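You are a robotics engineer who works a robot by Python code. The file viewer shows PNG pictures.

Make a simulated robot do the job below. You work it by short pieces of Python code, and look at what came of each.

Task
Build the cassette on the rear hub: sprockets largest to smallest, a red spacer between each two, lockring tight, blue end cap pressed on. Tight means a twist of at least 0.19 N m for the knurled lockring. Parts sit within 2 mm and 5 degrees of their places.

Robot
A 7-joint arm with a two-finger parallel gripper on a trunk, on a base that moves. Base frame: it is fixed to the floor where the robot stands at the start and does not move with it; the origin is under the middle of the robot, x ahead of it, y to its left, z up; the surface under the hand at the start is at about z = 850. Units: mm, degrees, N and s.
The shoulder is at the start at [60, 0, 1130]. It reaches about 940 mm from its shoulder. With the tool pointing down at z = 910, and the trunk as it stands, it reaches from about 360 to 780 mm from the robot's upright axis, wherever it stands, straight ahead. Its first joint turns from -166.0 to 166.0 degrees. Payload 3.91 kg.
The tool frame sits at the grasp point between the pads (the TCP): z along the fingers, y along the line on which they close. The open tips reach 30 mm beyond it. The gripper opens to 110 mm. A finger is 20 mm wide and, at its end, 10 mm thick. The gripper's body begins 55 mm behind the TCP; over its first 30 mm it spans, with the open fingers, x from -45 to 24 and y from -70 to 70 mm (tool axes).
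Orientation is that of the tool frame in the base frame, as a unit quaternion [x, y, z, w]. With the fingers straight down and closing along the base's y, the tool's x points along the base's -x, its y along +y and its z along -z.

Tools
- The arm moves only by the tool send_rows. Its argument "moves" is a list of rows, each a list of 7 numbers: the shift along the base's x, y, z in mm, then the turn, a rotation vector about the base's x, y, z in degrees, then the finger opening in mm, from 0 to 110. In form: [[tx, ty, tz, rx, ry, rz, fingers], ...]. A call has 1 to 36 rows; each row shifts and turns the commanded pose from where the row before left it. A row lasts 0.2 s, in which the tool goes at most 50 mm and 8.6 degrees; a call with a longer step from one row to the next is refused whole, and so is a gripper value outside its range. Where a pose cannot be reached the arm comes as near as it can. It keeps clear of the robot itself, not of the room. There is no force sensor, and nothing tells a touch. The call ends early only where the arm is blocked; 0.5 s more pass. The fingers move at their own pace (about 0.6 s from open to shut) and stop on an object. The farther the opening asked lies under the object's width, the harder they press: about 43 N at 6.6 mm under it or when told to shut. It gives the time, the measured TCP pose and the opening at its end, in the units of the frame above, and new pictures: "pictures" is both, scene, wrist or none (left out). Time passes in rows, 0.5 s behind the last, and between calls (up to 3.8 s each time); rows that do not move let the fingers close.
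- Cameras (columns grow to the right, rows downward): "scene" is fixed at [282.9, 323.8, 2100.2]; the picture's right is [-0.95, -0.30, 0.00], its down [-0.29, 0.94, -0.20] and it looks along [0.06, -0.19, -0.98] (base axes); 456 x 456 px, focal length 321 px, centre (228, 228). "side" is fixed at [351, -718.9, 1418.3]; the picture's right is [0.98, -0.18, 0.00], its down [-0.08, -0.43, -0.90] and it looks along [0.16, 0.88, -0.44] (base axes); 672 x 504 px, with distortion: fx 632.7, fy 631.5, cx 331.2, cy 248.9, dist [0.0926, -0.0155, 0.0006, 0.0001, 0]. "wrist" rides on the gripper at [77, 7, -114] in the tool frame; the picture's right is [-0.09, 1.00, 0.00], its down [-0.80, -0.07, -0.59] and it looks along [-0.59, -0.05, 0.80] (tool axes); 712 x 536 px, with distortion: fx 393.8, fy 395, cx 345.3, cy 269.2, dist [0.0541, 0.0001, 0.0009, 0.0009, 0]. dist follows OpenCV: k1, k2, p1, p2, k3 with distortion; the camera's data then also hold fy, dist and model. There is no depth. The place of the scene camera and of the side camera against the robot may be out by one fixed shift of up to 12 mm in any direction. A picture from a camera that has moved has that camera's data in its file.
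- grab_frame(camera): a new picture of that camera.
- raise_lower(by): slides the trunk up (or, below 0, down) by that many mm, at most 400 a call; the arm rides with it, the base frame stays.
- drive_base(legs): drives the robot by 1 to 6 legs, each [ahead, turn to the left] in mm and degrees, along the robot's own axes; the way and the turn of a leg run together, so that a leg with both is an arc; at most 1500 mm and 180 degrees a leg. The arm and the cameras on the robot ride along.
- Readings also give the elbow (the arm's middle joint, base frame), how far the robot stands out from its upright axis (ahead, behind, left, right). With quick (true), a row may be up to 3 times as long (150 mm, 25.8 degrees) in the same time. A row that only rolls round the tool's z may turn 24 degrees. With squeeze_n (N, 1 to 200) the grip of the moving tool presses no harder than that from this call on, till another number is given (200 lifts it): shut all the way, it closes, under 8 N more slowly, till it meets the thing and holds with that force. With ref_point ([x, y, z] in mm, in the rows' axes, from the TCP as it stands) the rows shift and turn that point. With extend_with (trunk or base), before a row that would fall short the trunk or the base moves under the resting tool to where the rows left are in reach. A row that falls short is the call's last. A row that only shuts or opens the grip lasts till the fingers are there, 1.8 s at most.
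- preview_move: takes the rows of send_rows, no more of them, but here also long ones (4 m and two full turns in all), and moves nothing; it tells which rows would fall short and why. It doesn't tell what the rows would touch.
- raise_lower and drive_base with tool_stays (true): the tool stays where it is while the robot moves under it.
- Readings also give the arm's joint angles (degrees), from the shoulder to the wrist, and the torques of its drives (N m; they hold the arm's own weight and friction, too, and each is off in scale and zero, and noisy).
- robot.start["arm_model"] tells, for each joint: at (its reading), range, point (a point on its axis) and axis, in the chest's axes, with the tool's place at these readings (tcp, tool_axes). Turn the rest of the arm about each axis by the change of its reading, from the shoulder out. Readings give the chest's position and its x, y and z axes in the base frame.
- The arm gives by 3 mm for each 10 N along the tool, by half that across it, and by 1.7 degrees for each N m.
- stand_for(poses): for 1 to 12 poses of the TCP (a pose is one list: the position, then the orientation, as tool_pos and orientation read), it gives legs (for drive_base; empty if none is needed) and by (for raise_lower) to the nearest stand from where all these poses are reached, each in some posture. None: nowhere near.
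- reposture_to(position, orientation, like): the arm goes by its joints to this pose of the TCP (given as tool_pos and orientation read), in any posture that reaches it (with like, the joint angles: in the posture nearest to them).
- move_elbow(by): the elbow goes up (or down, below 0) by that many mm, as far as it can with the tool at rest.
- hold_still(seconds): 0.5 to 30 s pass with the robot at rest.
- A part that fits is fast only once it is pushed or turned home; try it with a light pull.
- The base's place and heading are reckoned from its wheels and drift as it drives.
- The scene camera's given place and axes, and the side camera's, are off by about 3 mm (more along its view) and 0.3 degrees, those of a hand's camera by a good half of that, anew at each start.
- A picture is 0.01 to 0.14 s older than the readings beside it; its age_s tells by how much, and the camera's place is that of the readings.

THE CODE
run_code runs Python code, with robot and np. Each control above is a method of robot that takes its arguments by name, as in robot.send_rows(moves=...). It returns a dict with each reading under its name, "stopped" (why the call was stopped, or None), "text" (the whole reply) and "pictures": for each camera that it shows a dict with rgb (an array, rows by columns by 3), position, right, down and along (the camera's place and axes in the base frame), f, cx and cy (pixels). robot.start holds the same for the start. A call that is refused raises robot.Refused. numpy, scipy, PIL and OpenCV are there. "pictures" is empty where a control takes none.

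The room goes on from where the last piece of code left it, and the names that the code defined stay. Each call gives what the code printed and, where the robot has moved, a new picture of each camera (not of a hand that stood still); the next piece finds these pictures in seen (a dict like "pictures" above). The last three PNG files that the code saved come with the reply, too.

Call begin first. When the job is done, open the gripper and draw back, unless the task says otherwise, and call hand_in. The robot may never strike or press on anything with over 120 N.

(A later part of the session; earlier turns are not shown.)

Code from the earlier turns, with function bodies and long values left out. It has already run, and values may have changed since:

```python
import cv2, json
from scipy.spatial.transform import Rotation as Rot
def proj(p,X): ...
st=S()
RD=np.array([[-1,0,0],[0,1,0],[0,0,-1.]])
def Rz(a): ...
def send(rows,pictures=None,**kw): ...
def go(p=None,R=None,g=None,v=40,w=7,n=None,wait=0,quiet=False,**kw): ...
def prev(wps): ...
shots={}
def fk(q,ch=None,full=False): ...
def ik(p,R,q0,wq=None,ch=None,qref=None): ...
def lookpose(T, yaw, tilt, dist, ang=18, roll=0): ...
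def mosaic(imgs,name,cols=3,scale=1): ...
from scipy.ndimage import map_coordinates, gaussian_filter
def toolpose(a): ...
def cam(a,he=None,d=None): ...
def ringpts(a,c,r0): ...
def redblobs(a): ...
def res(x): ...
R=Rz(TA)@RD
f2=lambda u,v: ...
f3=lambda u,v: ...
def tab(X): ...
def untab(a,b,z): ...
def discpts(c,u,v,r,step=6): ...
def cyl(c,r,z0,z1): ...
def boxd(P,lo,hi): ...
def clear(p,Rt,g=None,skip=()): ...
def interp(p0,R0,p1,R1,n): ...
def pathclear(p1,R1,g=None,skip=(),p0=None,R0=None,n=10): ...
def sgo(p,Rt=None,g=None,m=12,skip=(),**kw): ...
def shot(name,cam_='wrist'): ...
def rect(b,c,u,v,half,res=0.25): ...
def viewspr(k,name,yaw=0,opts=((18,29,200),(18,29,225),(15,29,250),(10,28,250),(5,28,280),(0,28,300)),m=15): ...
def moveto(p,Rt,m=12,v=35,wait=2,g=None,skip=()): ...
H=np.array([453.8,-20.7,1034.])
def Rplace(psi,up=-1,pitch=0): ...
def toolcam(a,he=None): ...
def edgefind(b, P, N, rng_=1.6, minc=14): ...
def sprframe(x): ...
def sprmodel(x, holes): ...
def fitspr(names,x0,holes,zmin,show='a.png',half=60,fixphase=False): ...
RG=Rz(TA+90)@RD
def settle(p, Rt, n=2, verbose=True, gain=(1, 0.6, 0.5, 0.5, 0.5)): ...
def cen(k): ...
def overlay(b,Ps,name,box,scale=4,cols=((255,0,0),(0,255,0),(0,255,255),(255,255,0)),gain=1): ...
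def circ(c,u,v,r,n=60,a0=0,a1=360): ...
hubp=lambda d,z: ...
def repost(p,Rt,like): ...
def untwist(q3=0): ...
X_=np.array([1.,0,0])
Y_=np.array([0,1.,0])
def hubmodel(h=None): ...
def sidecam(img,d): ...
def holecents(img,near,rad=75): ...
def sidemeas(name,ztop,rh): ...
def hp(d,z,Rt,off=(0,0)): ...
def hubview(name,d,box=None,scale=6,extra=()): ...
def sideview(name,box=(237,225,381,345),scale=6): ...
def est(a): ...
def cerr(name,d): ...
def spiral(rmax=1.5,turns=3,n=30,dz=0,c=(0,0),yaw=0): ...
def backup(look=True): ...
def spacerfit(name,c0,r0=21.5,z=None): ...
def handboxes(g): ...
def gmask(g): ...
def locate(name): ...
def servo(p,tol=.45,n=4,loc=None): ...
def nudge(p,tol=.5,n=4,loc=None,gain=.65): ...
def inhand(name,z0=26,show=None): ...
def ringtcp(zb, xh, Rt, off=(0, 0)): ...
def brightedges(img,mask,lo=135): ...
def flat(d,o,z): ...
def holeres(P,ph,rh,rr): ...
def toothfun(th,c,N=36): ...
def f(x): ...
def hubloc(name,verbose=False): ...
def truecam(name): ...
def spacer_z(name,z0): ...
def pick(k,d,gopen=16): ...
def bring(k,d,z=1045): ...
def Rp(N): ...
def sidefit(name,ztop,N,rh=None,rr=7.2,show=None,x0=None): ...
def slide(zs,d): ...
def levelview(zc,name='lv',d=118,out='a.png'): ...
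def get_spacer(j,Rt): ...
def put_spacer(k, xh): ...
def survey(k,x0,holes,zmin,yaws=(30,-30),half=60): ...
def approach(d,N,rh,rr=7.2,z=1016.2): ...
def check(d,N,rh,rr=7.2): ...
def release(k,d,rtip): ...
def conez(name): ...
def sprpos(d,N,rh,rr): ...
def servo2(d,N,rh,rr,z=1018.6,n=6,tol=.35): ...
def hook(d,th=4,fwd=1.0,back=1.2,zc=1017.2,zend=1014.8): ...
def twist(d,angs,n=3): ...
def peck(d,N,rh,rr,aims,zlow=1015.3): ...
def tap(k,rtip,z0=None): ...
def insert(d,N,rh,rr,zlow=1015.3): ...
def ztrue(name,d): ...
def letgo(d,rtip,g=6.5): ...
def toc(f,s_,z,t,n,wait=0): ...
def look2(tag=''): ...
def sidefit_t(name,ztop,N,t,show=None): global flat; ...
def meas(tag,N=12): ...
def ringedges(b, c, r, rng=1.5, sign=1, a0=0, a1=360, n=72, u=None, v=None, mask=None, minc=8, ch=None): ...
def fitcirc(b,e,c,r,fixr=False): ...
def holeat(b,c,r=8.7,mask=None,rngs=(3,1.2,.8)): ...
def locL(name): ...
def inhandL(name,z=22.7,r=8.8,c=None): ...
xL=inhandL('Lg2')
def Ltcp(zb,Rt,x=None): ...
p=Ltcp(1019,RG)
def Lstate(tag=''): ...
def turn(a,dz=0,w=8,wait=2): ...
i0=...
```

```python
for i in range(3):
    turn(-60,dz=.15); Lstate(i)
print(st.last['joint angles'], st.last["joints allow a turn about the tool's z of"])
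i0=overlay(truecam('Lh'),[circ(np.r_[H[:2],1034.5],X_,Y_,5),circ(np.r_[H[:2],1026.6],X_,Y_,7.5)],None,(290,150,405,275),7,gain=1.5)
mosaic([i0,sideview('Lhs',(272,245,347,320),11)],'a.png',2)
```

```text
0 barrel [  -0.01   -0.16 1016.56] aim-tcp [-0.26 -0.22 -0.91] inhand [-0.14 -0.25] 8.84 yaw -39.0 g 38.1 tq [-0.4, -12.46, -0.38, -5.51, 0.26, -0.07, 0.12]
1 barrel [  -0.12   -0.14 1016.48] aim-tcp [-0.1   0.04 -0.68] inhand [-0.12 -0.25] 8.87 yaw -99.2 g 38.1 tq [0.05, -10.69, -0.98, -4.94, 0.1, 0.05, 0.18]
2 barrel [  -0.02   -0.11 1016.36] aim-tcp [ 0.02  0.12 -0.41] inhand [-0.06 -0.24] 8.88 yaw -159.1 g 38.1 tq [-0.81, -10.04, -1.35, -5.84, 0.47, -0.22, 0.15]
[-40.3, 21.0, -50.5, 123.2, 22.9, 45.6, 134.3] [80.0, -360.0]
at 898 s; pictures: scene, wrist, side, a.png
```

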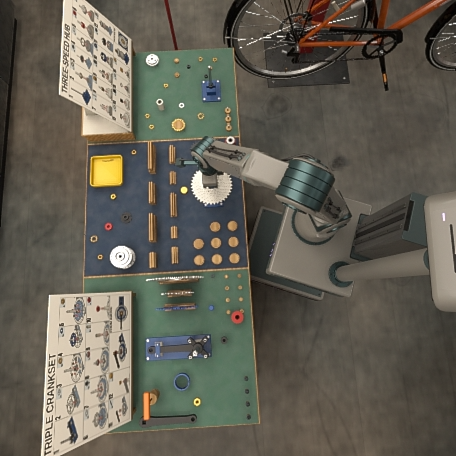

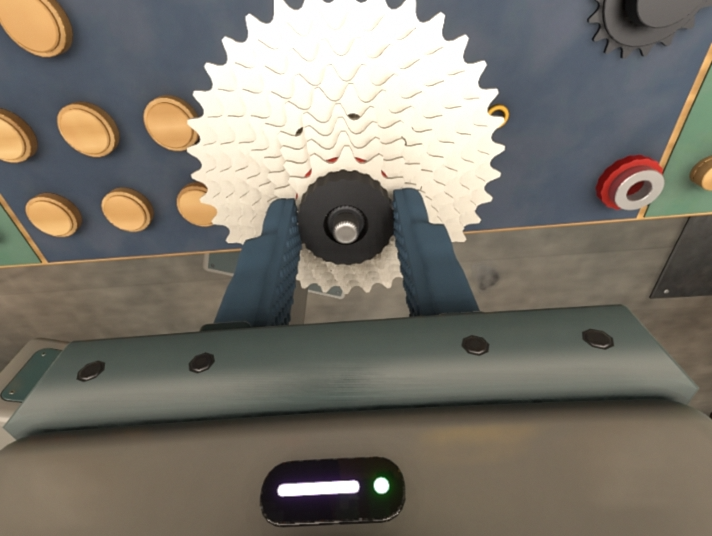

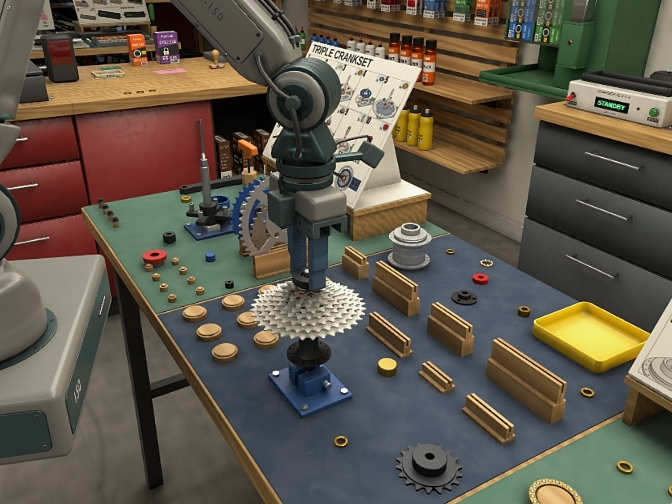

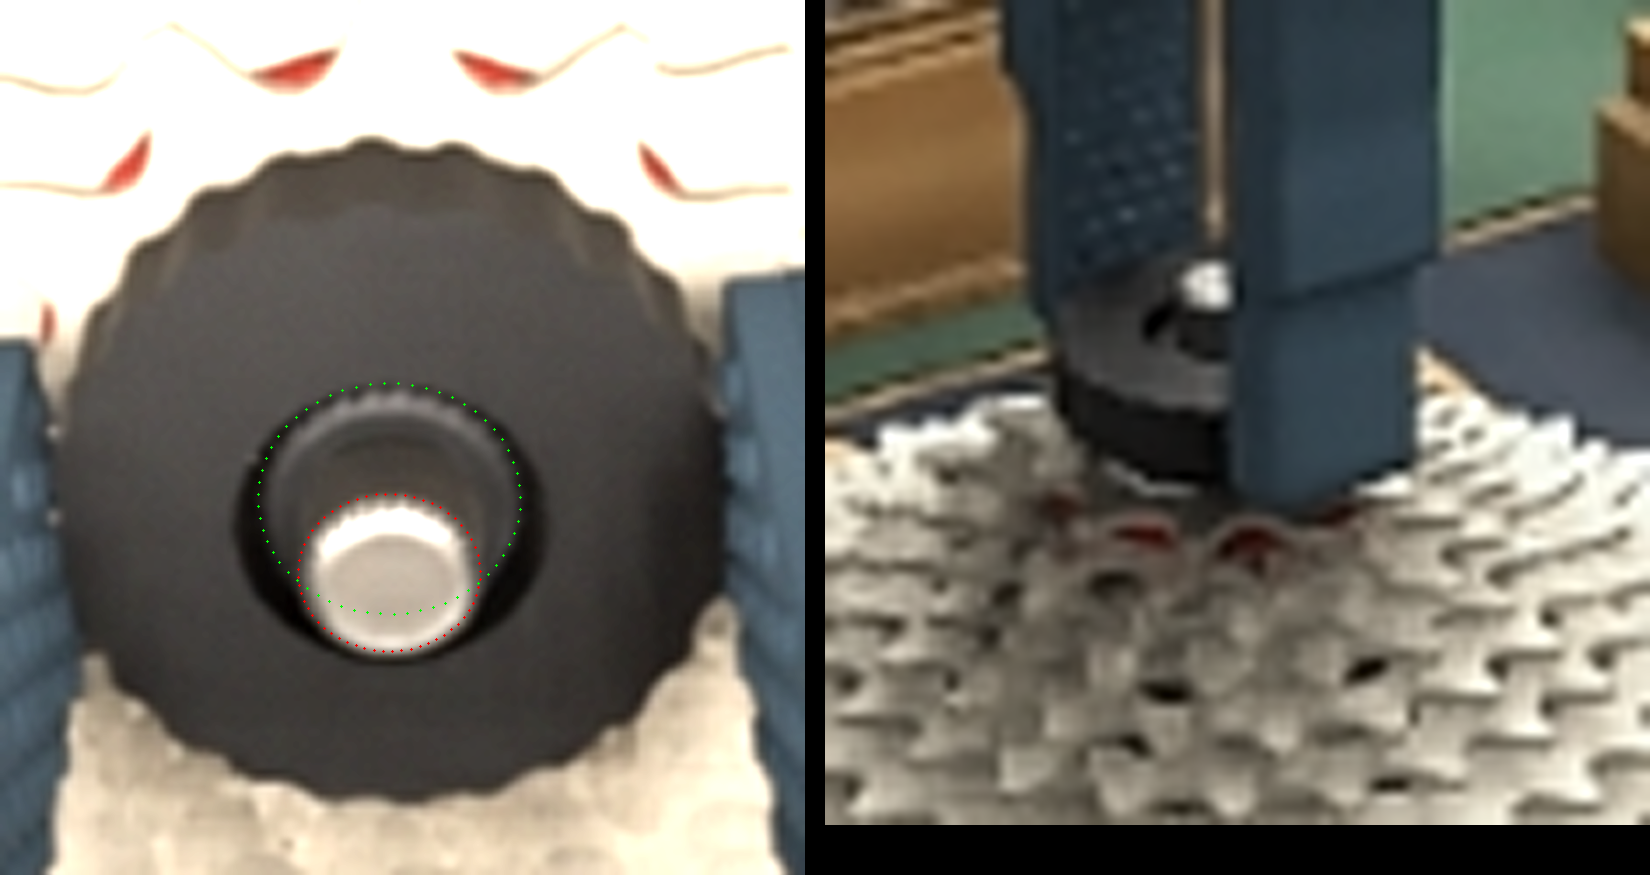

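```python
def rollto(yaw,w=20,p=None,g=None):
    y0=np.degrees(np.arctan2(-st.R[1,0],-st.R[0,0])); tot=yaw-y0; n=int(np.ceil(abs(tot)/w)); g=st.g if g is None else g
    if n: send([[0,0,0,0,0,tot/n,g]]*n+[[0,0,0,0,0,0,g]]*2)
ZB=[1016.36]
def regrip(yaw=111,g=34):
    go(st.p+[0,0,.4],g=52,wait=3,quiet=True)
    rollto(yaw); Rt=Rz(yaw)@RD
    go(st.p,Rt,wait=1,quiet=True)
    p=np.r_[H[:2]+[-.05,-.12],ZB[-1]]-Rt@np.array([-.13,-.24,35.7])
    e=nudge(p,tol=.5,n=5,loc=hubloc)
    go(g=g,wait=4,quiet=True); return Lstate('regrip')
regrip(); print(st.last['joint angles'])
```

```text
  err [ 0.07  0.26 -0.63]
  err [ 0.49 -0.55  0.27]
  err [0.16 0.47 0.23]
regrip barrel [  -0.1    -0.31 1016.58] aim-tcp [ 0.19 -0.37 -0.22] inhand [ 0.38 -0.24] 8.84 yaw 110.9 g 37.6 tq [0.04, -13.09, 1.04, -5.49, 0.12, -0.15, 0.04]
[5.0, 14.3, 2.4, 123.3, -1.1, 42.5, -112.8]
at 906 s; pictures: scene, wrist, side
```

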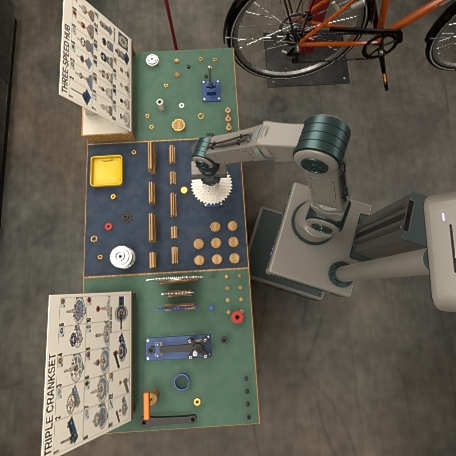

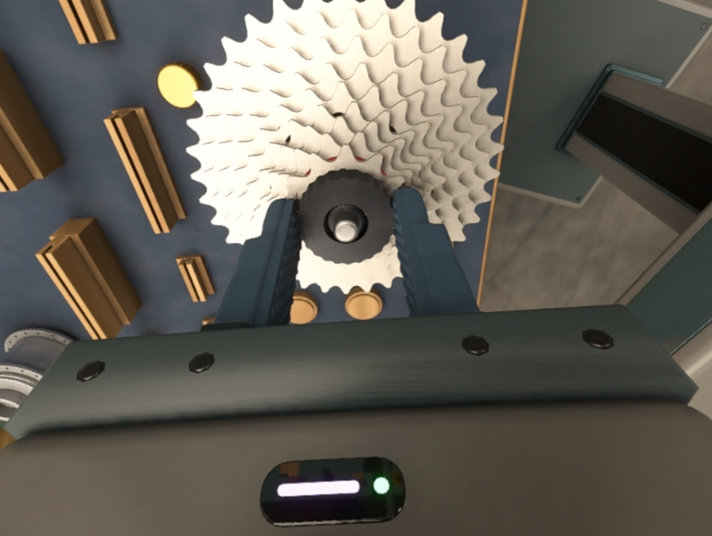

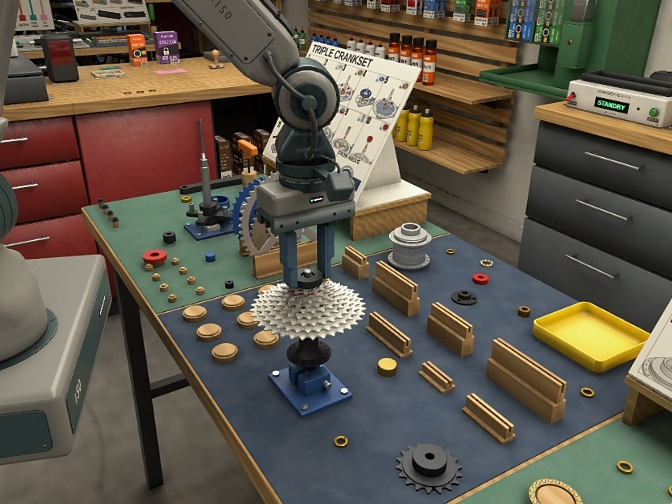

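```python
def knurl(name,c):
    b=toolcam(shots[name]); g=b['rgb'].astype(float).mean(2); th=np.radians(np.arange(135,225.1,1)); rr=np.arange(17,21,.05); out=[]
    for t in th:
        uv=proj(b,c+np.outer(rr,[np.cos(t),np.sin(t),0])); pr=map_coordinates(g,[uv[:,1],uv[:,0]],order=1); gr=np.clip(np.gradient(gaussian_filter(pr,2,mode='nearest')),0,None)**3
        out.append((gr*rr).sum()/gr.sum())
    out=np.array(out); best=None
    for n in (24,):
        A=np.c_[np.cos(n*th),np.sin(n*th),np.ones_like(th),np.cos(th),np.sin(th)]; x,res=np.linalg.lstsq(A,out,rcond=None)[:2]
    return np.degrees(np.arctan2(x[1],x[0]))/24%15,np.hypot(x[0],x[1]),np.sqrt(res[0]/len(th))
LOG=[]
def Lstate(tag=''):
    a=shot('Lh'); t=hubloc('Lh'); Rm=Rot.from_rotvec(a['d'][3:],degrees=True).as_matrix()@toolpose(a)[1]
    b=toolcam(a); c,rr,m,n=holeat(b,xL,8.8,rngs=(1.5,.8))
    bot=t+Rm@(c+[0,0,13]); yaw=np.degrees(np.arctan2(-Rm[1,0],-Rm[0,0])); kn=knurl('Lh',c)
    print(tag,'barrel',np.round(bot-np.r_[H[:2],0],2),'aim-tcp',np.round(st.p-t,2),'inhand',np.round(c[:2],2),'yaw',round(yaw,1),'g',st.last['grip_width'],'tq7',st.last['joint torques'][6],'knurl',np.round(kn,2))
    LOG.append((bot[2],yaw,st.last['joint torques'][6],kn[0])); return bot
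def turn(a,dz=0,w=10,wait=2):
    n=int(np.ceil(abs(a)/w)); 
    if dz: send([[0,0,dz,0,0,0,st.g]])
    send([[0,0,0,0,0,a/n,st.g]]*n+[[0,0,0,0,0,0,st.g]]*wait)
go(g=0,wait=5,quiet=True,squeeze_n=15); Lstate('sq15')
def stroke(n=6,step=40):
    for i in range(n):
        turn(-step,dz=-step/360); bot=Lstate(i)
        dk=(LOG[-1][3]-LOG[-2][3]+7.5)%15-7.5
        if abs(dk)>2 or LOG[-1][2]>.33: print('tight?',dk); return bot,True
    return bot,False
bot,t=stroke(); ZB.append(bot[2])
```

```text
sq15 barrel [  -0.07   -0.31 1016.57] aim-tcp [ 0.18 -0.37 -0.21] inhand [ 0.38 -0.24] yaw 110.9 g 37.7 tq7 0.03 knurl [1.85 0.34 0.05]
0 barrel [  -0.14   -0.26 1016.44] aim-tcp [-0.04 -0.51 -0.19] inhand [ 0.34 -0.25] yaw 71.2 g 37.7 tq7 0.04 knurl [1.81 0.34 0.05]
1 barrel [  -0.16   -0.15 1016.33] aim-tcp [-0.29 -0.54 -0.19] inhand [ 0.3  -0.25] yaw 31.0 g 37.7 tq7 0.1 knurl [1.85 0.34 0.05]
2 barrel [  -0.15   -0.1  1016.18] aim-tcp [-0.48 -0.46 -0.15] inhand [ 0.32 -0.27] yaw -9.0 g 37.7 tq7 0.05 knurl [1.85 0.35 0.05]
3 barrel [  -0.03    0.   1016.09] aim-tcp [-0.62 -0.31 -0.18] inhand [ 0.34 -0.23] yaw -49.3 g 37.7 tq7 0.13 knurl [1.86 0.34 0.05]
4 barrel [  -0.06   -0.05 1015.95] aim-tcp [-0.47 -0.1  -0.15] inhand [ 0.36 -0.22] yaw -89.3 g 37.7 tq7 0.15 knurl [1.84 0.34 0.04]
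5 barrel [   0.04   -0.09 1015.81] aim-tcp [-0.42  0.02 -0.12] inhand [ 0.34 -0.23] yaw -129.4 g 37.7 tq7 0.09 knurl [1.68 0.33 0.05]
at 917 s; pictures: scene, wrist, side
```

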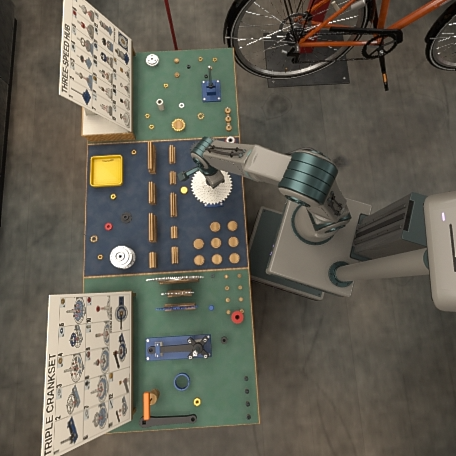

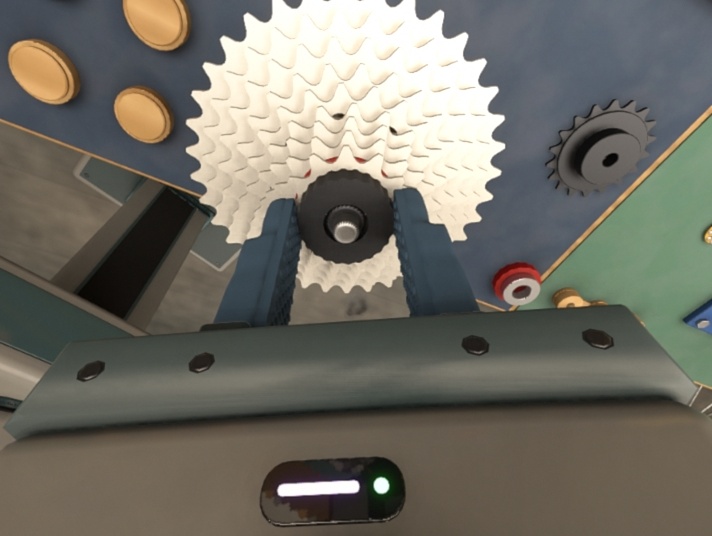

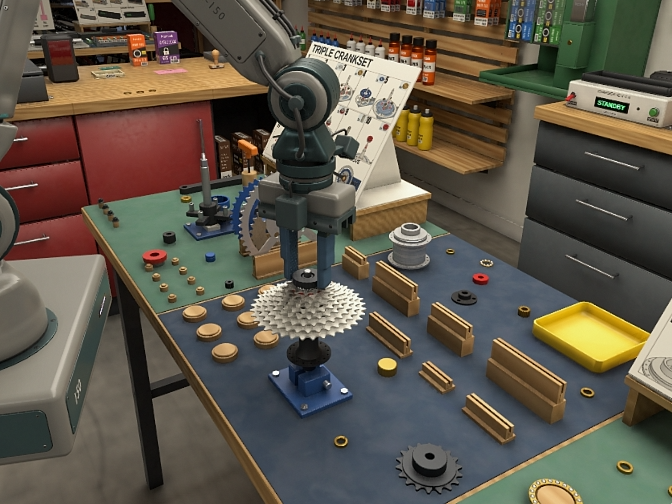

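```python
ZB[-1]=1015.65
def regrip(yaw=111):
    go(st.p+[0,0,.1],g=52,wait=3,quiet=True)
    rollto(yaw); Rt=Rz(yaw)@RD
    go(st.p,Rt,wait=1,quiet=True)
    p=np.r_[H[:2]+[-.05,-.12],ZB[-1]]-Rt@np.array([-.13,-.24,35.7])
    e=nudge(p,tol=.5,n=5,loc=hubloc)
    go(g=0,wait=6,quiet=True); return Lstate('regrip')
for s in range(2):
    b0=regrip(); bot,t=stroke(); ZB.append(ZB[-1]+bot[2]-b0[2]); print('ZB',ZB[-1],st.last['joint angles'])
    if t: break
```

```text
err [-0.87  0.61 -0.35]
  err [-0.37  0.4  -0.4 ]
regrip barrel [  -0.26    0.08 1015.12] aim-tcp [0.02 0.15 0.53] inhand [-0.55 -0.27] yaw 110.7 g 38.0 tq7 0.05 knurl [1.74 0.31 0.04]
0 barrel [   0.1     0.17 1014.97] aim-tcp [ 0.04 -0.01  0.57] inhand [-0.63 -0.26] yaw 71.1 g 38.0 tq7 0.06 knurl [1.9  0.32 0.04]
1 barrel [   0.25    0.06 1014.84] aim-tcp [ 0.12 -0.24  0.58] inhand [-0.67 -0.25] yaw 31.1 g 38.0 tq7 0.04 knurl [1.96 0.32 0.04]
2 barrel [   0.25   -0.22 1014.75] aim-tcp [-0.08 -0.36  0.56] inhand [-0.61 -0.27] yaw -8.9 g 38.0 tq7 0.1 knurl [1.9  0.32 0.04]
3 barrel [   0.04   -0.31 1014.88] aim-tcp [-0.3  -0.56  0.32] inhand [-0.42 -0.27] yaw -49.0 g 38.0 tq7 0.03 knurl [2.06 0.31 0.04]
4 barrel [   0.01   -0.05 1015.1 ] aim-tcp [-0.62 -0.4  -0.01] inhand [-0.18 -0.24] yaw -89.1 g 38.0 tq7 0.13 knurl [1.89 0.31 0.03]
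5 barrel [   0.17   -0.03 1015.31] aim-tcp [-0.57 -0.12 -0.33] inhand [-0.04 -0.25] yaw -129.1 g 38.0 tq7 -0.02 knurl [1.81 0.32 0.05]
ZB 1015.840508741254 [-34.2, 18.6, -42.8, 123.5, 18.3, 43.9, 108.7]
  err [0.69 0.11 0.1 ]
  err [0.72 0.1  0.1 ]
  err [-0.56  0.93 -1.07]
  err [-0.16 -0.06 -0.07]
regrip barrel [  -0.05   -0.52 1015.56] aim-tcp [ 0.04 -0.16  0.28] inhand [ 0.44 -0.21] yaw 110.9 g 38.1 tq7 0.07 knurl [1.71 0.29 0.08]
0 barrel [  -0.27   -0.4  1015.46] aim-tcp [ 0.12 -0.32  0.27] inhand [ 0.4  -0.23] yaw 71.0 g 38.1 tq7 0.14 knurl [1.72 0.32 0.05]
1 barrel [  -0.27   -0.16 1015.34] aim-tcp [-0.03 -0.39  0.28] inhand [ 0.34 -0.21] yaw 31.0 g 38.1 tq7 0.13 knurl [1.77 0.32 0.05]
2 barrel [  -0.37   -0.03 1015.27] aim-tcp [-0.33 -0.41  0.24] inhand [ 0.37 -0.21] yaw -9.2 g 38.1 tq7 0.1 knurl [1.73 0.35 0.05]
3 barrel [  -0.26    0.16 1015.13] aim-tcp [-0.31 -0.19  0.26] inhand [ 0.37 -0.2 ] yaw -49.1 g 38.1 tq7 0.04 knurl [1.76 0.34 0.05]
4 barrel [  -0.01    0.25 1015.05] aim-tcp [-0.34 -0.05  0.24] inhand [ 0.41 -0.2 ] yaw -89.1 g 38.1 tq7 0.08 knurl [1.78 0.34 0.05]
5 barrel [   0.17    0.18 1015.09] aim-tcp [-0.22  0.19  0.09] inhand [ 0.54 -0.24] yaw -129.3 g 38.1 tq7 0.15 knurl [1.71 0.31 0.04]
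ZB 1015.3682750529282 [-33.8, 18.7, -42.5, 123.4, 18.4, 44.1, 108.7]
at 956 s; pictures: scene, wrist, side
```

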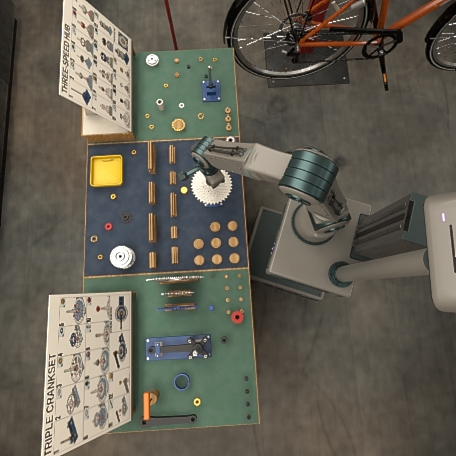

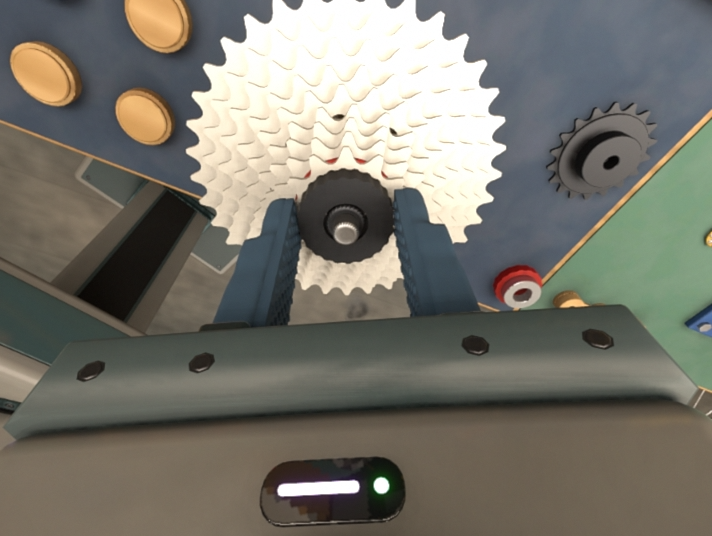

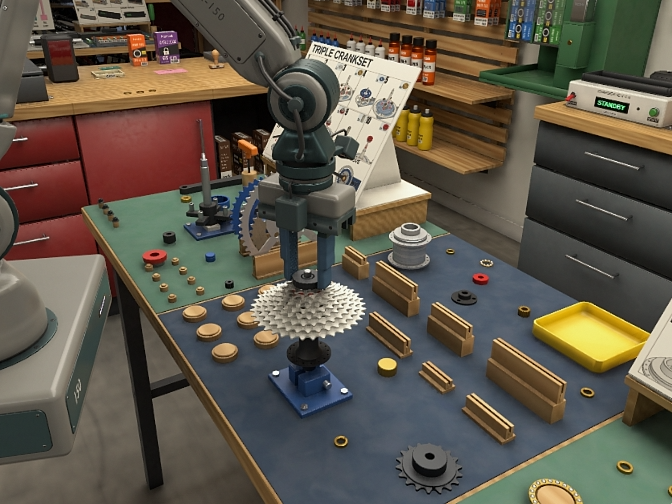

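```python
def ringz(name,z0=1028):
    b=truecam(name); z=z0
    for i in range(3):
        c,rr,m,n=holeat(b,np.r_[H[:2]+[-.05,-.12],z],8.8,rngs=(2,1,.8)); o=b['position']; dv=c-o; h=dv[:2]/np.linalg.norm(dv[:2])
        s=((H[:2]+[-.05,-.12]-o[:2])@h)/(dv[:2]@h); z=o[2]+s*dv[2]
    return round(z,2),round(rr,2),n
print(ringz('Lh'))
i0=overlay(truecam('Lh'),[circ(np.r_[H[:2],1034.5],X_,Y_,5),circ(np.r_[H[:2],1026.6],X_,Y_,7.5)],None,(290,150,405,275),7,gain=1.5)
mosaic([i0,sideview('Lhs',(272,245,347,320),11)],'a.png',2)
```

```text
(np.float64(1027.52), np.float64(8.84), 68)
at 956 s; pictures: a.png
```

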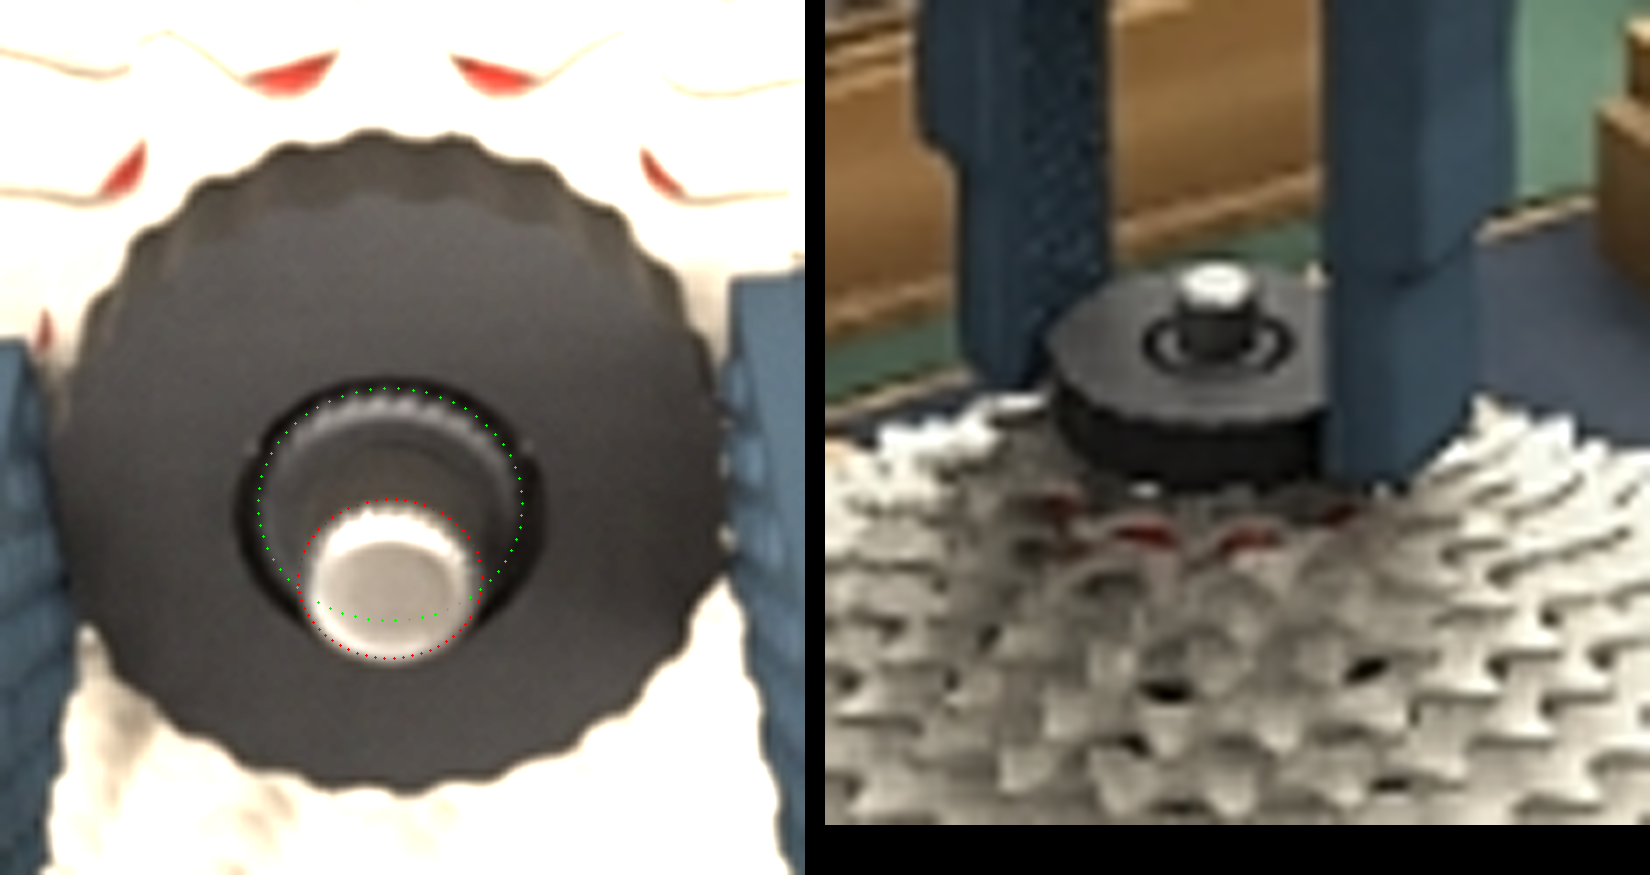

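```python
ZB.append(1014.4)
def stroke(n=6,step=40):
    for i in range(n):
        turn(-step,dz=-step/360); bot=Lstate(i); print('     ringz',ringz('Lh',ZB[-1]+13))
        dk=(LOG[-1][3]-LOG[-2][3]+7.5)%15-7.5
        if abs(dk)>1.5 or LOG[-1][2]>.3: print('tight?',dk); return bot,True
    return bot,False
for s in range(2):
    b0=regrip(); send([[0,0,-.5,0,0,0,st.g]]); bot,t=stroke(); ZB.append(ringz('Lh',ZB[-1]+12.5)[0]-13.1); print('ZB',ZB[-1],st.last['joint angles'])
    if t: break
```

```text
err [-0.22 -0.35  1.14]
  err [-0.23 -0.4  -0.05]
regrip barrel [  -0.04   -0.61 1015.13] aim-tcp [ 0.06  0.26 -0.73] inhand [ 0.2 -0.2] yaw 110.9 g 38.0 tq7 0.05 knurl [1.96 0.34 0.05]
0 barrel [  -0.26   -0.51 1015.02] aim-tcp [ 0.13  0.02 -1.23] inhand [ 0.18 -0.19] yaw 71.0 g 38.0 tq7 0.13 knurl [1.95 0.33 0.04]
     ringz (np.float64(1027.22), np.float64(8.83), 63)
1 barrel [  -0.45   -0.26 1014.9 ] aim-tcp [ 0.26 -0.32 -1.23] inhand [ 0.16 -0.2 ] yaw 30.9 g 38.0 tq7 0.11 knurl [1.89 0.33 0.04]
     ringz (np.float64(1027.14), np.float64(8.82), 63)
2 barrel [  -0.48   -0.07 1014.77] aim-tcp [ 0.13 -0.42 -1.2 ] inhand [ 0.17 -0.21] yaw -9.0 g 38.0 tq7 0.13 knurl [1.93 0.33 0.05]
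     ringz (np.float64(1026.98), np.float64(8.82), 61)
3 barrel [  -0.28    0.21 1014.66] aim-tcp [-0.22 -0.62 -1.2 ] inhand [ 0.17 -0.2 ] yaw -49.0 g 38.0 tq7 0.02 knurl [1.95 0.33 0.05]
     ringz (np.float64(1026.93), np.float64(8.82), 61)
4 barrel [  -0.03    0.34 1014.55] aim-tcp [-0.46 -0.42 -1.2 ] inhand [ 0.2  -0.21] yaw -89.1 g 38.0 tq7 0.15 knurl [1.93 0.33 0.04]
     ringz (np.float64(1026.79), np.float64(8.85), 59)
5 barrel [   0.24    0.16 1014.44] aim-tcp [-0.41 -0.06 -1.21] inhand [ 0.2  -0.23] yaw -129.4 g 37.9 tq7 0.13 knurl [1.87 0.32 0.04]
     ringz (np.float64(1026.86), np.float64(8.85), 66)
ZB 1013.7599999999999 [-33.9, 18.7, -42.6, 123.5, 18.6, 43.9, 108.6]
  err [ 0.6  -1.23 -0.08]
  err [ 0.16 -0.24 -0.16]
regrip barrel [  -0.08   -0.24 1013.83] aim-tcp [-0.06  0.13 -0.07] inhand [-0.22 -0.22] yaw 110.9 g 38.1 tq7 0.08 knurl [2.24 0.32 0.05]
0 barrel [  -0.1    -0.25 1013.72] aim-tcp [ 0.01 -0.06 -0.57] inhand [-0.23 -0.24] yaw 70.7 g 38.1 tq7 0.16 knurl [2.18 0.3  0.04]
     ringz (np.float64(1026.6), np.float64(8.82), 61)
1 barrel [  -0.09   -0.17 1013.5 ] aim-tcp [ 0.16 -0.33 -0.46] inhand [-0.25 -0.24] yaw 30.9 g 38.1 tq7 0.03 knurl [2.08 0.29 0.04]
     ringz (np.float64(1026.45), np.float64(8.83), 60)
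2 barrel [  -0.11   -0.16 1013.4 ] aim-tcp [-0.02 -0.61 -0.47] inhand [-0.25 -0.28] yaw -9.3 g 38.1 tq7 0.03 knurl [2.06 0.29 0.05]
     ringz (np.float64(1026.36), np.float64(8.83), 61)
3 barrel [  -0.04   -0.18 1013.28] aim-tcp [-0.21 -0.47 -0.46] inhand [-0.25 -0.23] yaw -49.1 g 38.1 tq7 0.01 knurl [2.03 0.31 0.06]
     ringz (np.float64(1026.38), np.float64(8.81), 60)
4 barrel [  -0.13   -0.16 1013.2 ] aim-tcp [-0.26 -0.42 -0.49] inhand [-0.21 -0.17] yaw -89.0 g 38.0 tq7 0.22 knurl [14.76  0.31  0.04]
     ringz (np.float64(1026.26), np.float64(8.84), 59)
tight? -2.2728229448023427
ZB 1013.16 [-27.2, 17.3, -34.4, 123.5, 14.2, 43.0, 72.6]
at 991 s; pictures: scene, wrist, side
```

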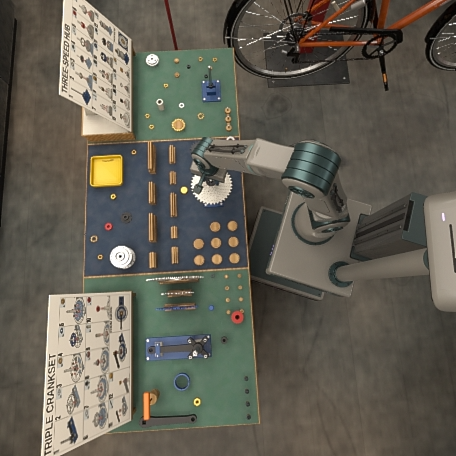

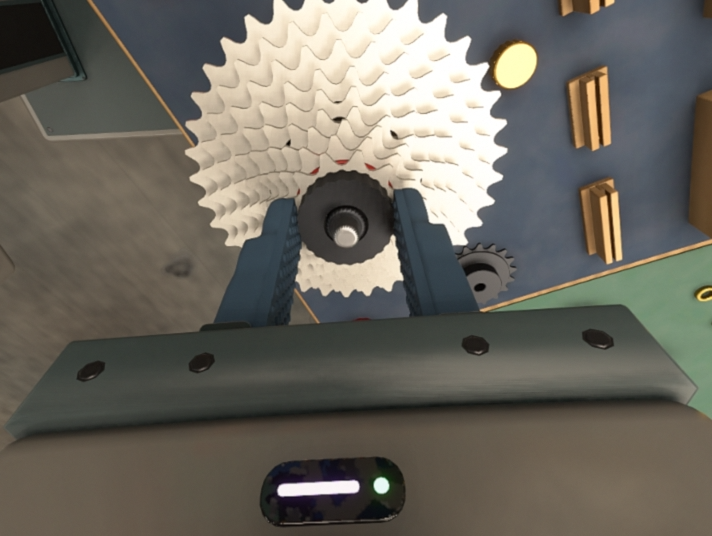

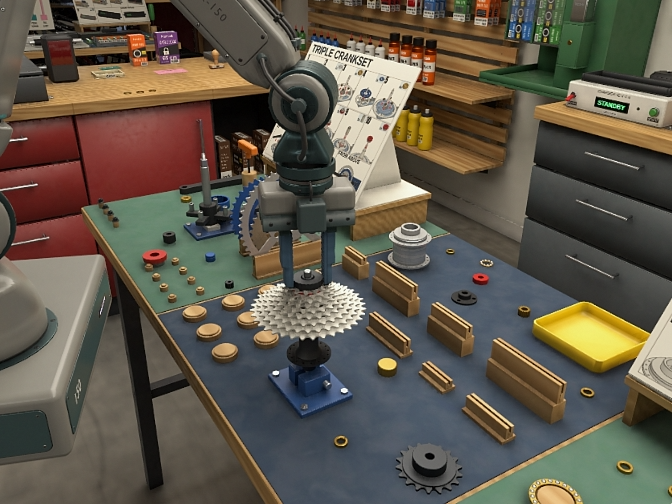

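```python
def tq(n=5):
    v=[]
    for i in range(n):
        send([[0,0,0,0,0,0,st.g]]); v.append(st.last['joint torques'][6])
    return round(np.mean(v),3),round(np.std(v),3),v
print('free-running readings',np.mean([l[2] for l in LOG[:-1]]),np.std([l[2] for l in LOG[:-1]]))
print(tq())
go(g=0,wait=3,quiet=True,squeeze_n=30); Lstate('sq30'); print(tq())
for i in range(4):
    turn(-3,w=1); Lstate(i); hubloc('Lh',True); t=tq(); print('   ',t)
    if t[0]>.55: break
```

```text
free-running readings 0.08242424242424241 0.04868141970429867
(np.float64(0.23), np.float64(0.017), [0.22, 0.26, 0.23, 0.21, 0.23])
sq30 barrel [  -0.11   -0.15 1013.23] aim-tcp [-0.25 -0.44 -0.52] inhand [-0.21 -0.15] yaw -88.9 g 37.3 tq7 0.1 knurl [14.79  0.31  0.04]
(np.float64(0.106), np.float64(0.019), [0.09, 0.1, 0.11, 0.09, 0.14])
0 barrel [  -0.01   -0.14 1013.21] aim-tcp [-0.42 -0.47 -0.5 ] inhand [-0.21 -0.14] yaw -91.3 g 37.3 tq7 0.38 knurl [14.8   0.31  0.04]
hubloc [ 1.09 -0.33  1.54 -0.2 ] 902 0.042873381452733554
    (np.float64(0.364), np.float64(0.015), [0.35, 0.39, 0.35, 0.36, 0.37])
1 barrel [  -0.01   -0.16 1013.23] aim-tcp [-0.41 -0.37 -0.53] inhand [-0.22 -0.14] yaw -94.7 g 37.3 tq7 0.32 knurl [14.53  0.3   0.04]
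hubloc [ 0.96 -0.4   1.43 -0.21] 905 0.039563178426850566
    (np.float64(0.324), np.float64(0.021), [0.3, 0.31, 0.32, 0.33, 0.36])
2 barrel [  -0.07   -0.18 1013.25] aim-tcp [-0.46 -0.5  -0.54] inhand [-0.38 -0.24] yaw -97.6 g 37.3 tq7 0.42 knurl [12.55  0.29  0.04]
hubloc [ 0.61 -0.65  1.06 -0.2 ] 901 0.03784781750922456
    (np.float64(0.324), np.float64(0.022), [0.31, 0.31, 0.35, 0.35, 0.3])
3 barrel [  -0.02   -0.18 1013.28] aim-tcp [-0.59 -0.79 -0.57] inhand [-0.71 -0.23] yaw -100.8 g 37.6 tq7 0.16 knurl [9.26 0.31 0.05]
hubloc [ 0.93 -1.17  1.66 -0.16] 920 0.0418994713516504
    (np.float64(0.136), np.float64(0.014), [0.16, 0.14, 0.13, 0.12, 0.13])
at 1006 s; pictures: scene, wrist, side
```

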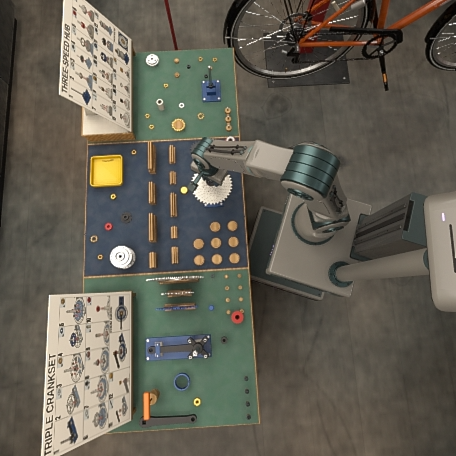

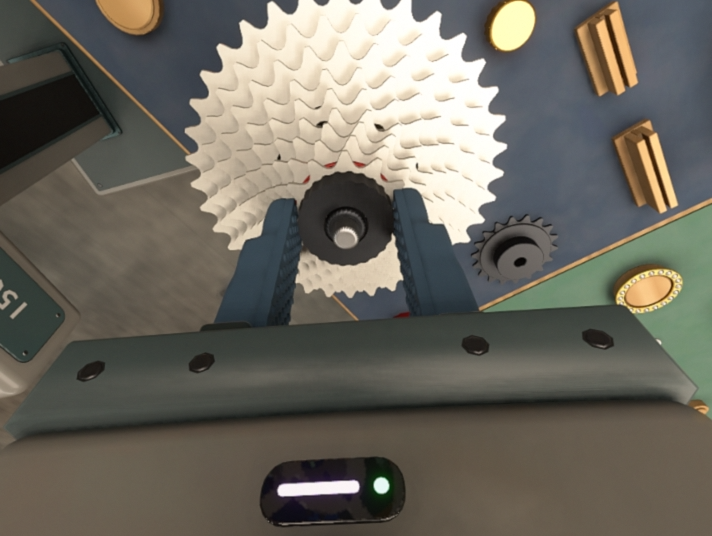

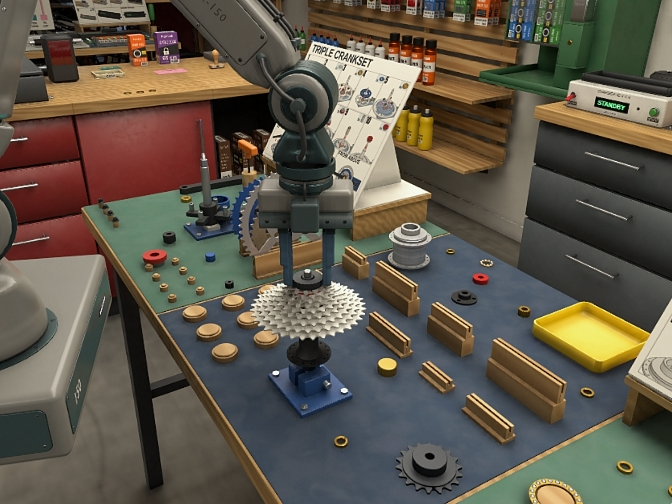

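```python
ZB.append(1012.9)
go(st.p+[0,0,.4],g=52,wait=3,quiet=True,squeeze_n=200)
rollto(21); Rt=Rz(21)@RD; go(st.p,Rt,wait=1,quiet=True)
p=np.r_[H[:2]+[-.05,-.12],ZB[-1]]-Rt@np.array([-.13,-.24,35.7]); e=nudge(p,tol=.45,n=6,loc=hubloc)
# wrist torque with nothing held, after small clockwise steps like the ones to come
for i in range(2): turn(-3,w=1); print('empty',tq(4))
e=nudge(p,tol=.45,n=3,loc=hubloc)
go(g=0,wait=5,quiet=True); Lstate('full'); print(tq(3))
for i in range(6):
    turn(-2,w=1,wait=0); t0=st.last['joint torques'][6]; Lstate(i); t=tq(2); print('   first',t0,t,ringz('Lh',1026))
    if t[0]>.7: break
```

```text
err [0.36 0.62 0.94]
  err [-0.48  0.37  0.83]
  err [-0.29 -0.59 -0.16]
  err [-0.49  0.59 -0.32]
  err [-0.18 -0.35  0.67]
  err [-0.14 -0.34 -0.41]
empty (np.float64(0.078), np.float64(0.016), [0.05, 0.08, 0.09, 0.09])
empty (np.float64(0.065), np.float64(0.018), [0.04, 0.07, 0.06, 0.09])
  err [ 0.11 -0.06 -0.67]
  err [ 0.11 -0.06 -0.68]
  err [0.16 0.08 0.25]
full barrel [   0.     -0.11 1013.14] aim-tcp [-0.18 -0.06 -0.24] inhand [ 0.07 -0.24] yaw 14.9 g 37.6 tq7 0.05 knurl [5.07 0.33 0.04]
(np.float64(0.057), np.float64(0.012), [0.07, 0.04, 0.06])
0 barrel [   0.01   -0.05 1013.16] aim-tcp [-0.14 -0.16 -0.26] inhand [ 0.05 -0.24] yaw 13.5 g 37.6 tq7 0.42 knurl [5.06 0.33 0.04]
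   first 0.42 (np.float64(0.405), np.float64(0.015), [0.42, 0.39]) (np.float64(1026.19), np.float64(8.83), 60)
1 barrel [  -0.07   -0.15 1013.13] aim-tcp [-0.06  0.06 -0.24] inhand [ 0.05 -0.23] yaw 11.6 g 37.6 tq7 0.47 knurl [4.9  0.31 0.05]
   first 0.47 (np.float64(0.44), np.float64(0.01), [0.45, 0.43]) (np.float64(1025.99), np.float64(8.85), 60)
2 barrel [   0.     -0.15 1013.15] aim-tcp [-0.24  0.01 -0.25] inhand [ 0.04 -0.24] yaw 9.4 g 37.6 tq7 0.37 knurl [4.58 0.3  0.05]
   first 0.37 (np.float64(0.36), np.float64(0.02), [0.38, 0.34]) (np.float64(1026.22), np.float64(8.83), 60)
3 barrel [  -0.02   -0.12 1013.12] aim-tcp [ 0.08 -0.02 -0.22] inhand [-0.2  -0.22] yaw 7.7 g 37.6 tq7 0.58 knurl [3.44 0.31 0.05]
   first 0.58 (np.float64(0.52), np.float64(0.03), [0.55, 0.49]) (np.float64(1026.11), np.float64(8.83), 60)
4 barrel [   0.04   -0.08 1013.09] aim-tcp [ 0.28 -0.14 -0.19] inhand [-0.47 -0.25] yaw 6.1 g 37.6 tq7 0.65 knurl [1.73 0.31 0.05]
   first 0.65 (np.float64(0.62), np.float64(0.05), [0.57, 0.67]) (np.float64(1026.19), np.float64(8.83), 60)
5 barrel [   0.04   -0.12 1013.09] aim-tcp [ 0.4   0.01 -0.19] inhand [-0.62 -0.21] yaw 3.8 g 37.3 tq7 0.51 knurl [14.31  0.32  0.04]
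   first 0.51 (np.float64(0.475), np.float64(0.005), [0.48, 0.47]) (np.float64(1026.2), np.float64(8.82), 60)
at 1029 s; pictures: scene, wrist, side
```

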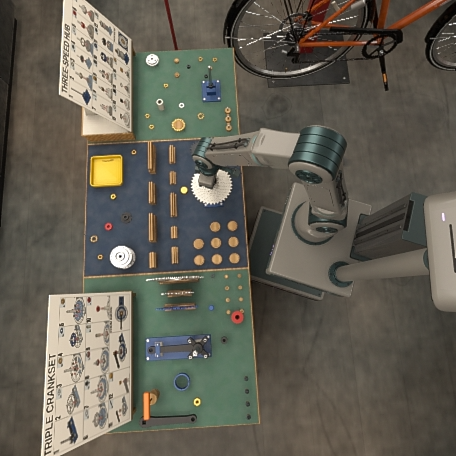

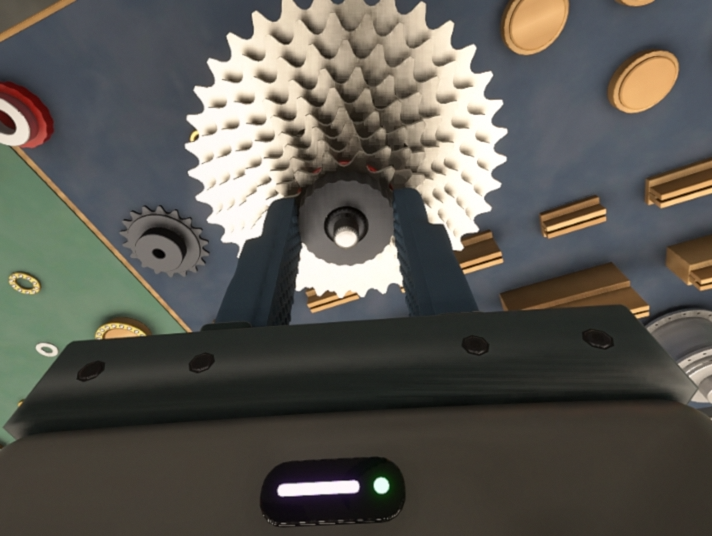

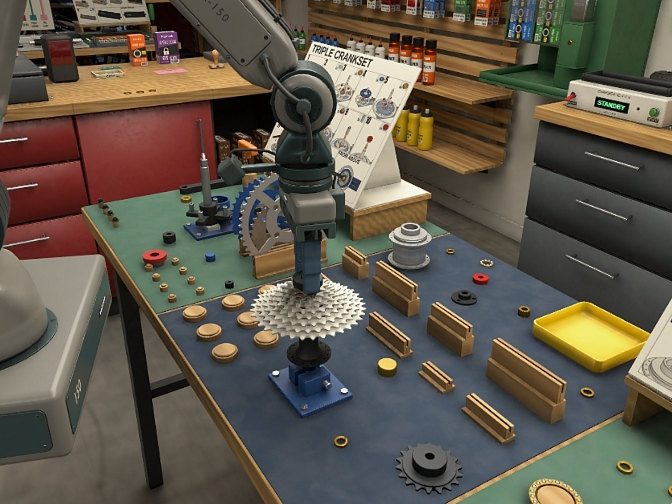

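```python
turn(.6,wait=1); go(g=56,wait=3,quiet=True); Lstate('open'); 
go(st.p+[0,0,30],v=8,wait=1,quiet=True); a=shot('Ld'); hubloc('Ld',True); print(ringz('Ld',1026))
mosaic([cv2.resize(a['rgb'][100:250,270:420],None,fx=5,fy=5,interpolation=cv2.INTER_CUBIC),sideview('Lhs',(272,245,347,320),10)],'a.png',2)
print(tab([324,398,865]), prev([(np.array([380,200,1110.]),R),(np.array([324,398,1100.]),R)]))
for yaw in (-20,0,21,40,55,70): print(yaw,clear(np.array([324,398,885.]),Rz(yaw)@RD,36),clear(np.array([324,398,990.]),Rz(yaw)@RD,36))
```

```text
open barrel [   0.08   -0.13 1012.92] aim-tcp [ 0.36 -0.2  -0.02] inhand [-0.62 -0.42] yaw 3.7 g 56.2 tq7 0.04 knurl [13.89  0.31  0.05]
hubloc [-0.22 -0.16  1.54 -0.25] 783 0.04618180523625045
(np.float64(1026.21), np.float64(8.82), 63)
[ 28.56 437.43 865.  ] every row is in reach
-20 (np.float64(-5.9), 'cr3', 'body') (np.float64(30.8), 'cr3', 'f1')
0 (np.float64(-4.3), 'cr3', 'body') (np.float64(37.0), 'cr3', 'f2')
21 (np.float64(-7.0), 'cr3', 'body') (np.float64(29.9), 'cr3', 'f2')
40 (np.float64(-13.1), 'cr3', 'body') (np.float64(22.7), 'cr3', 'f2')
55 (np.float64(-14.4), 'cr3', 'body') (np.float64(16.4), 'cr3', 'f2')
70 (np.float64(-14.4), 'cr3', 'body') (np.float64(13.6), 'cr3', 'f2')
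at 1032 s; pictures: scene, wrist, side, a.png
```

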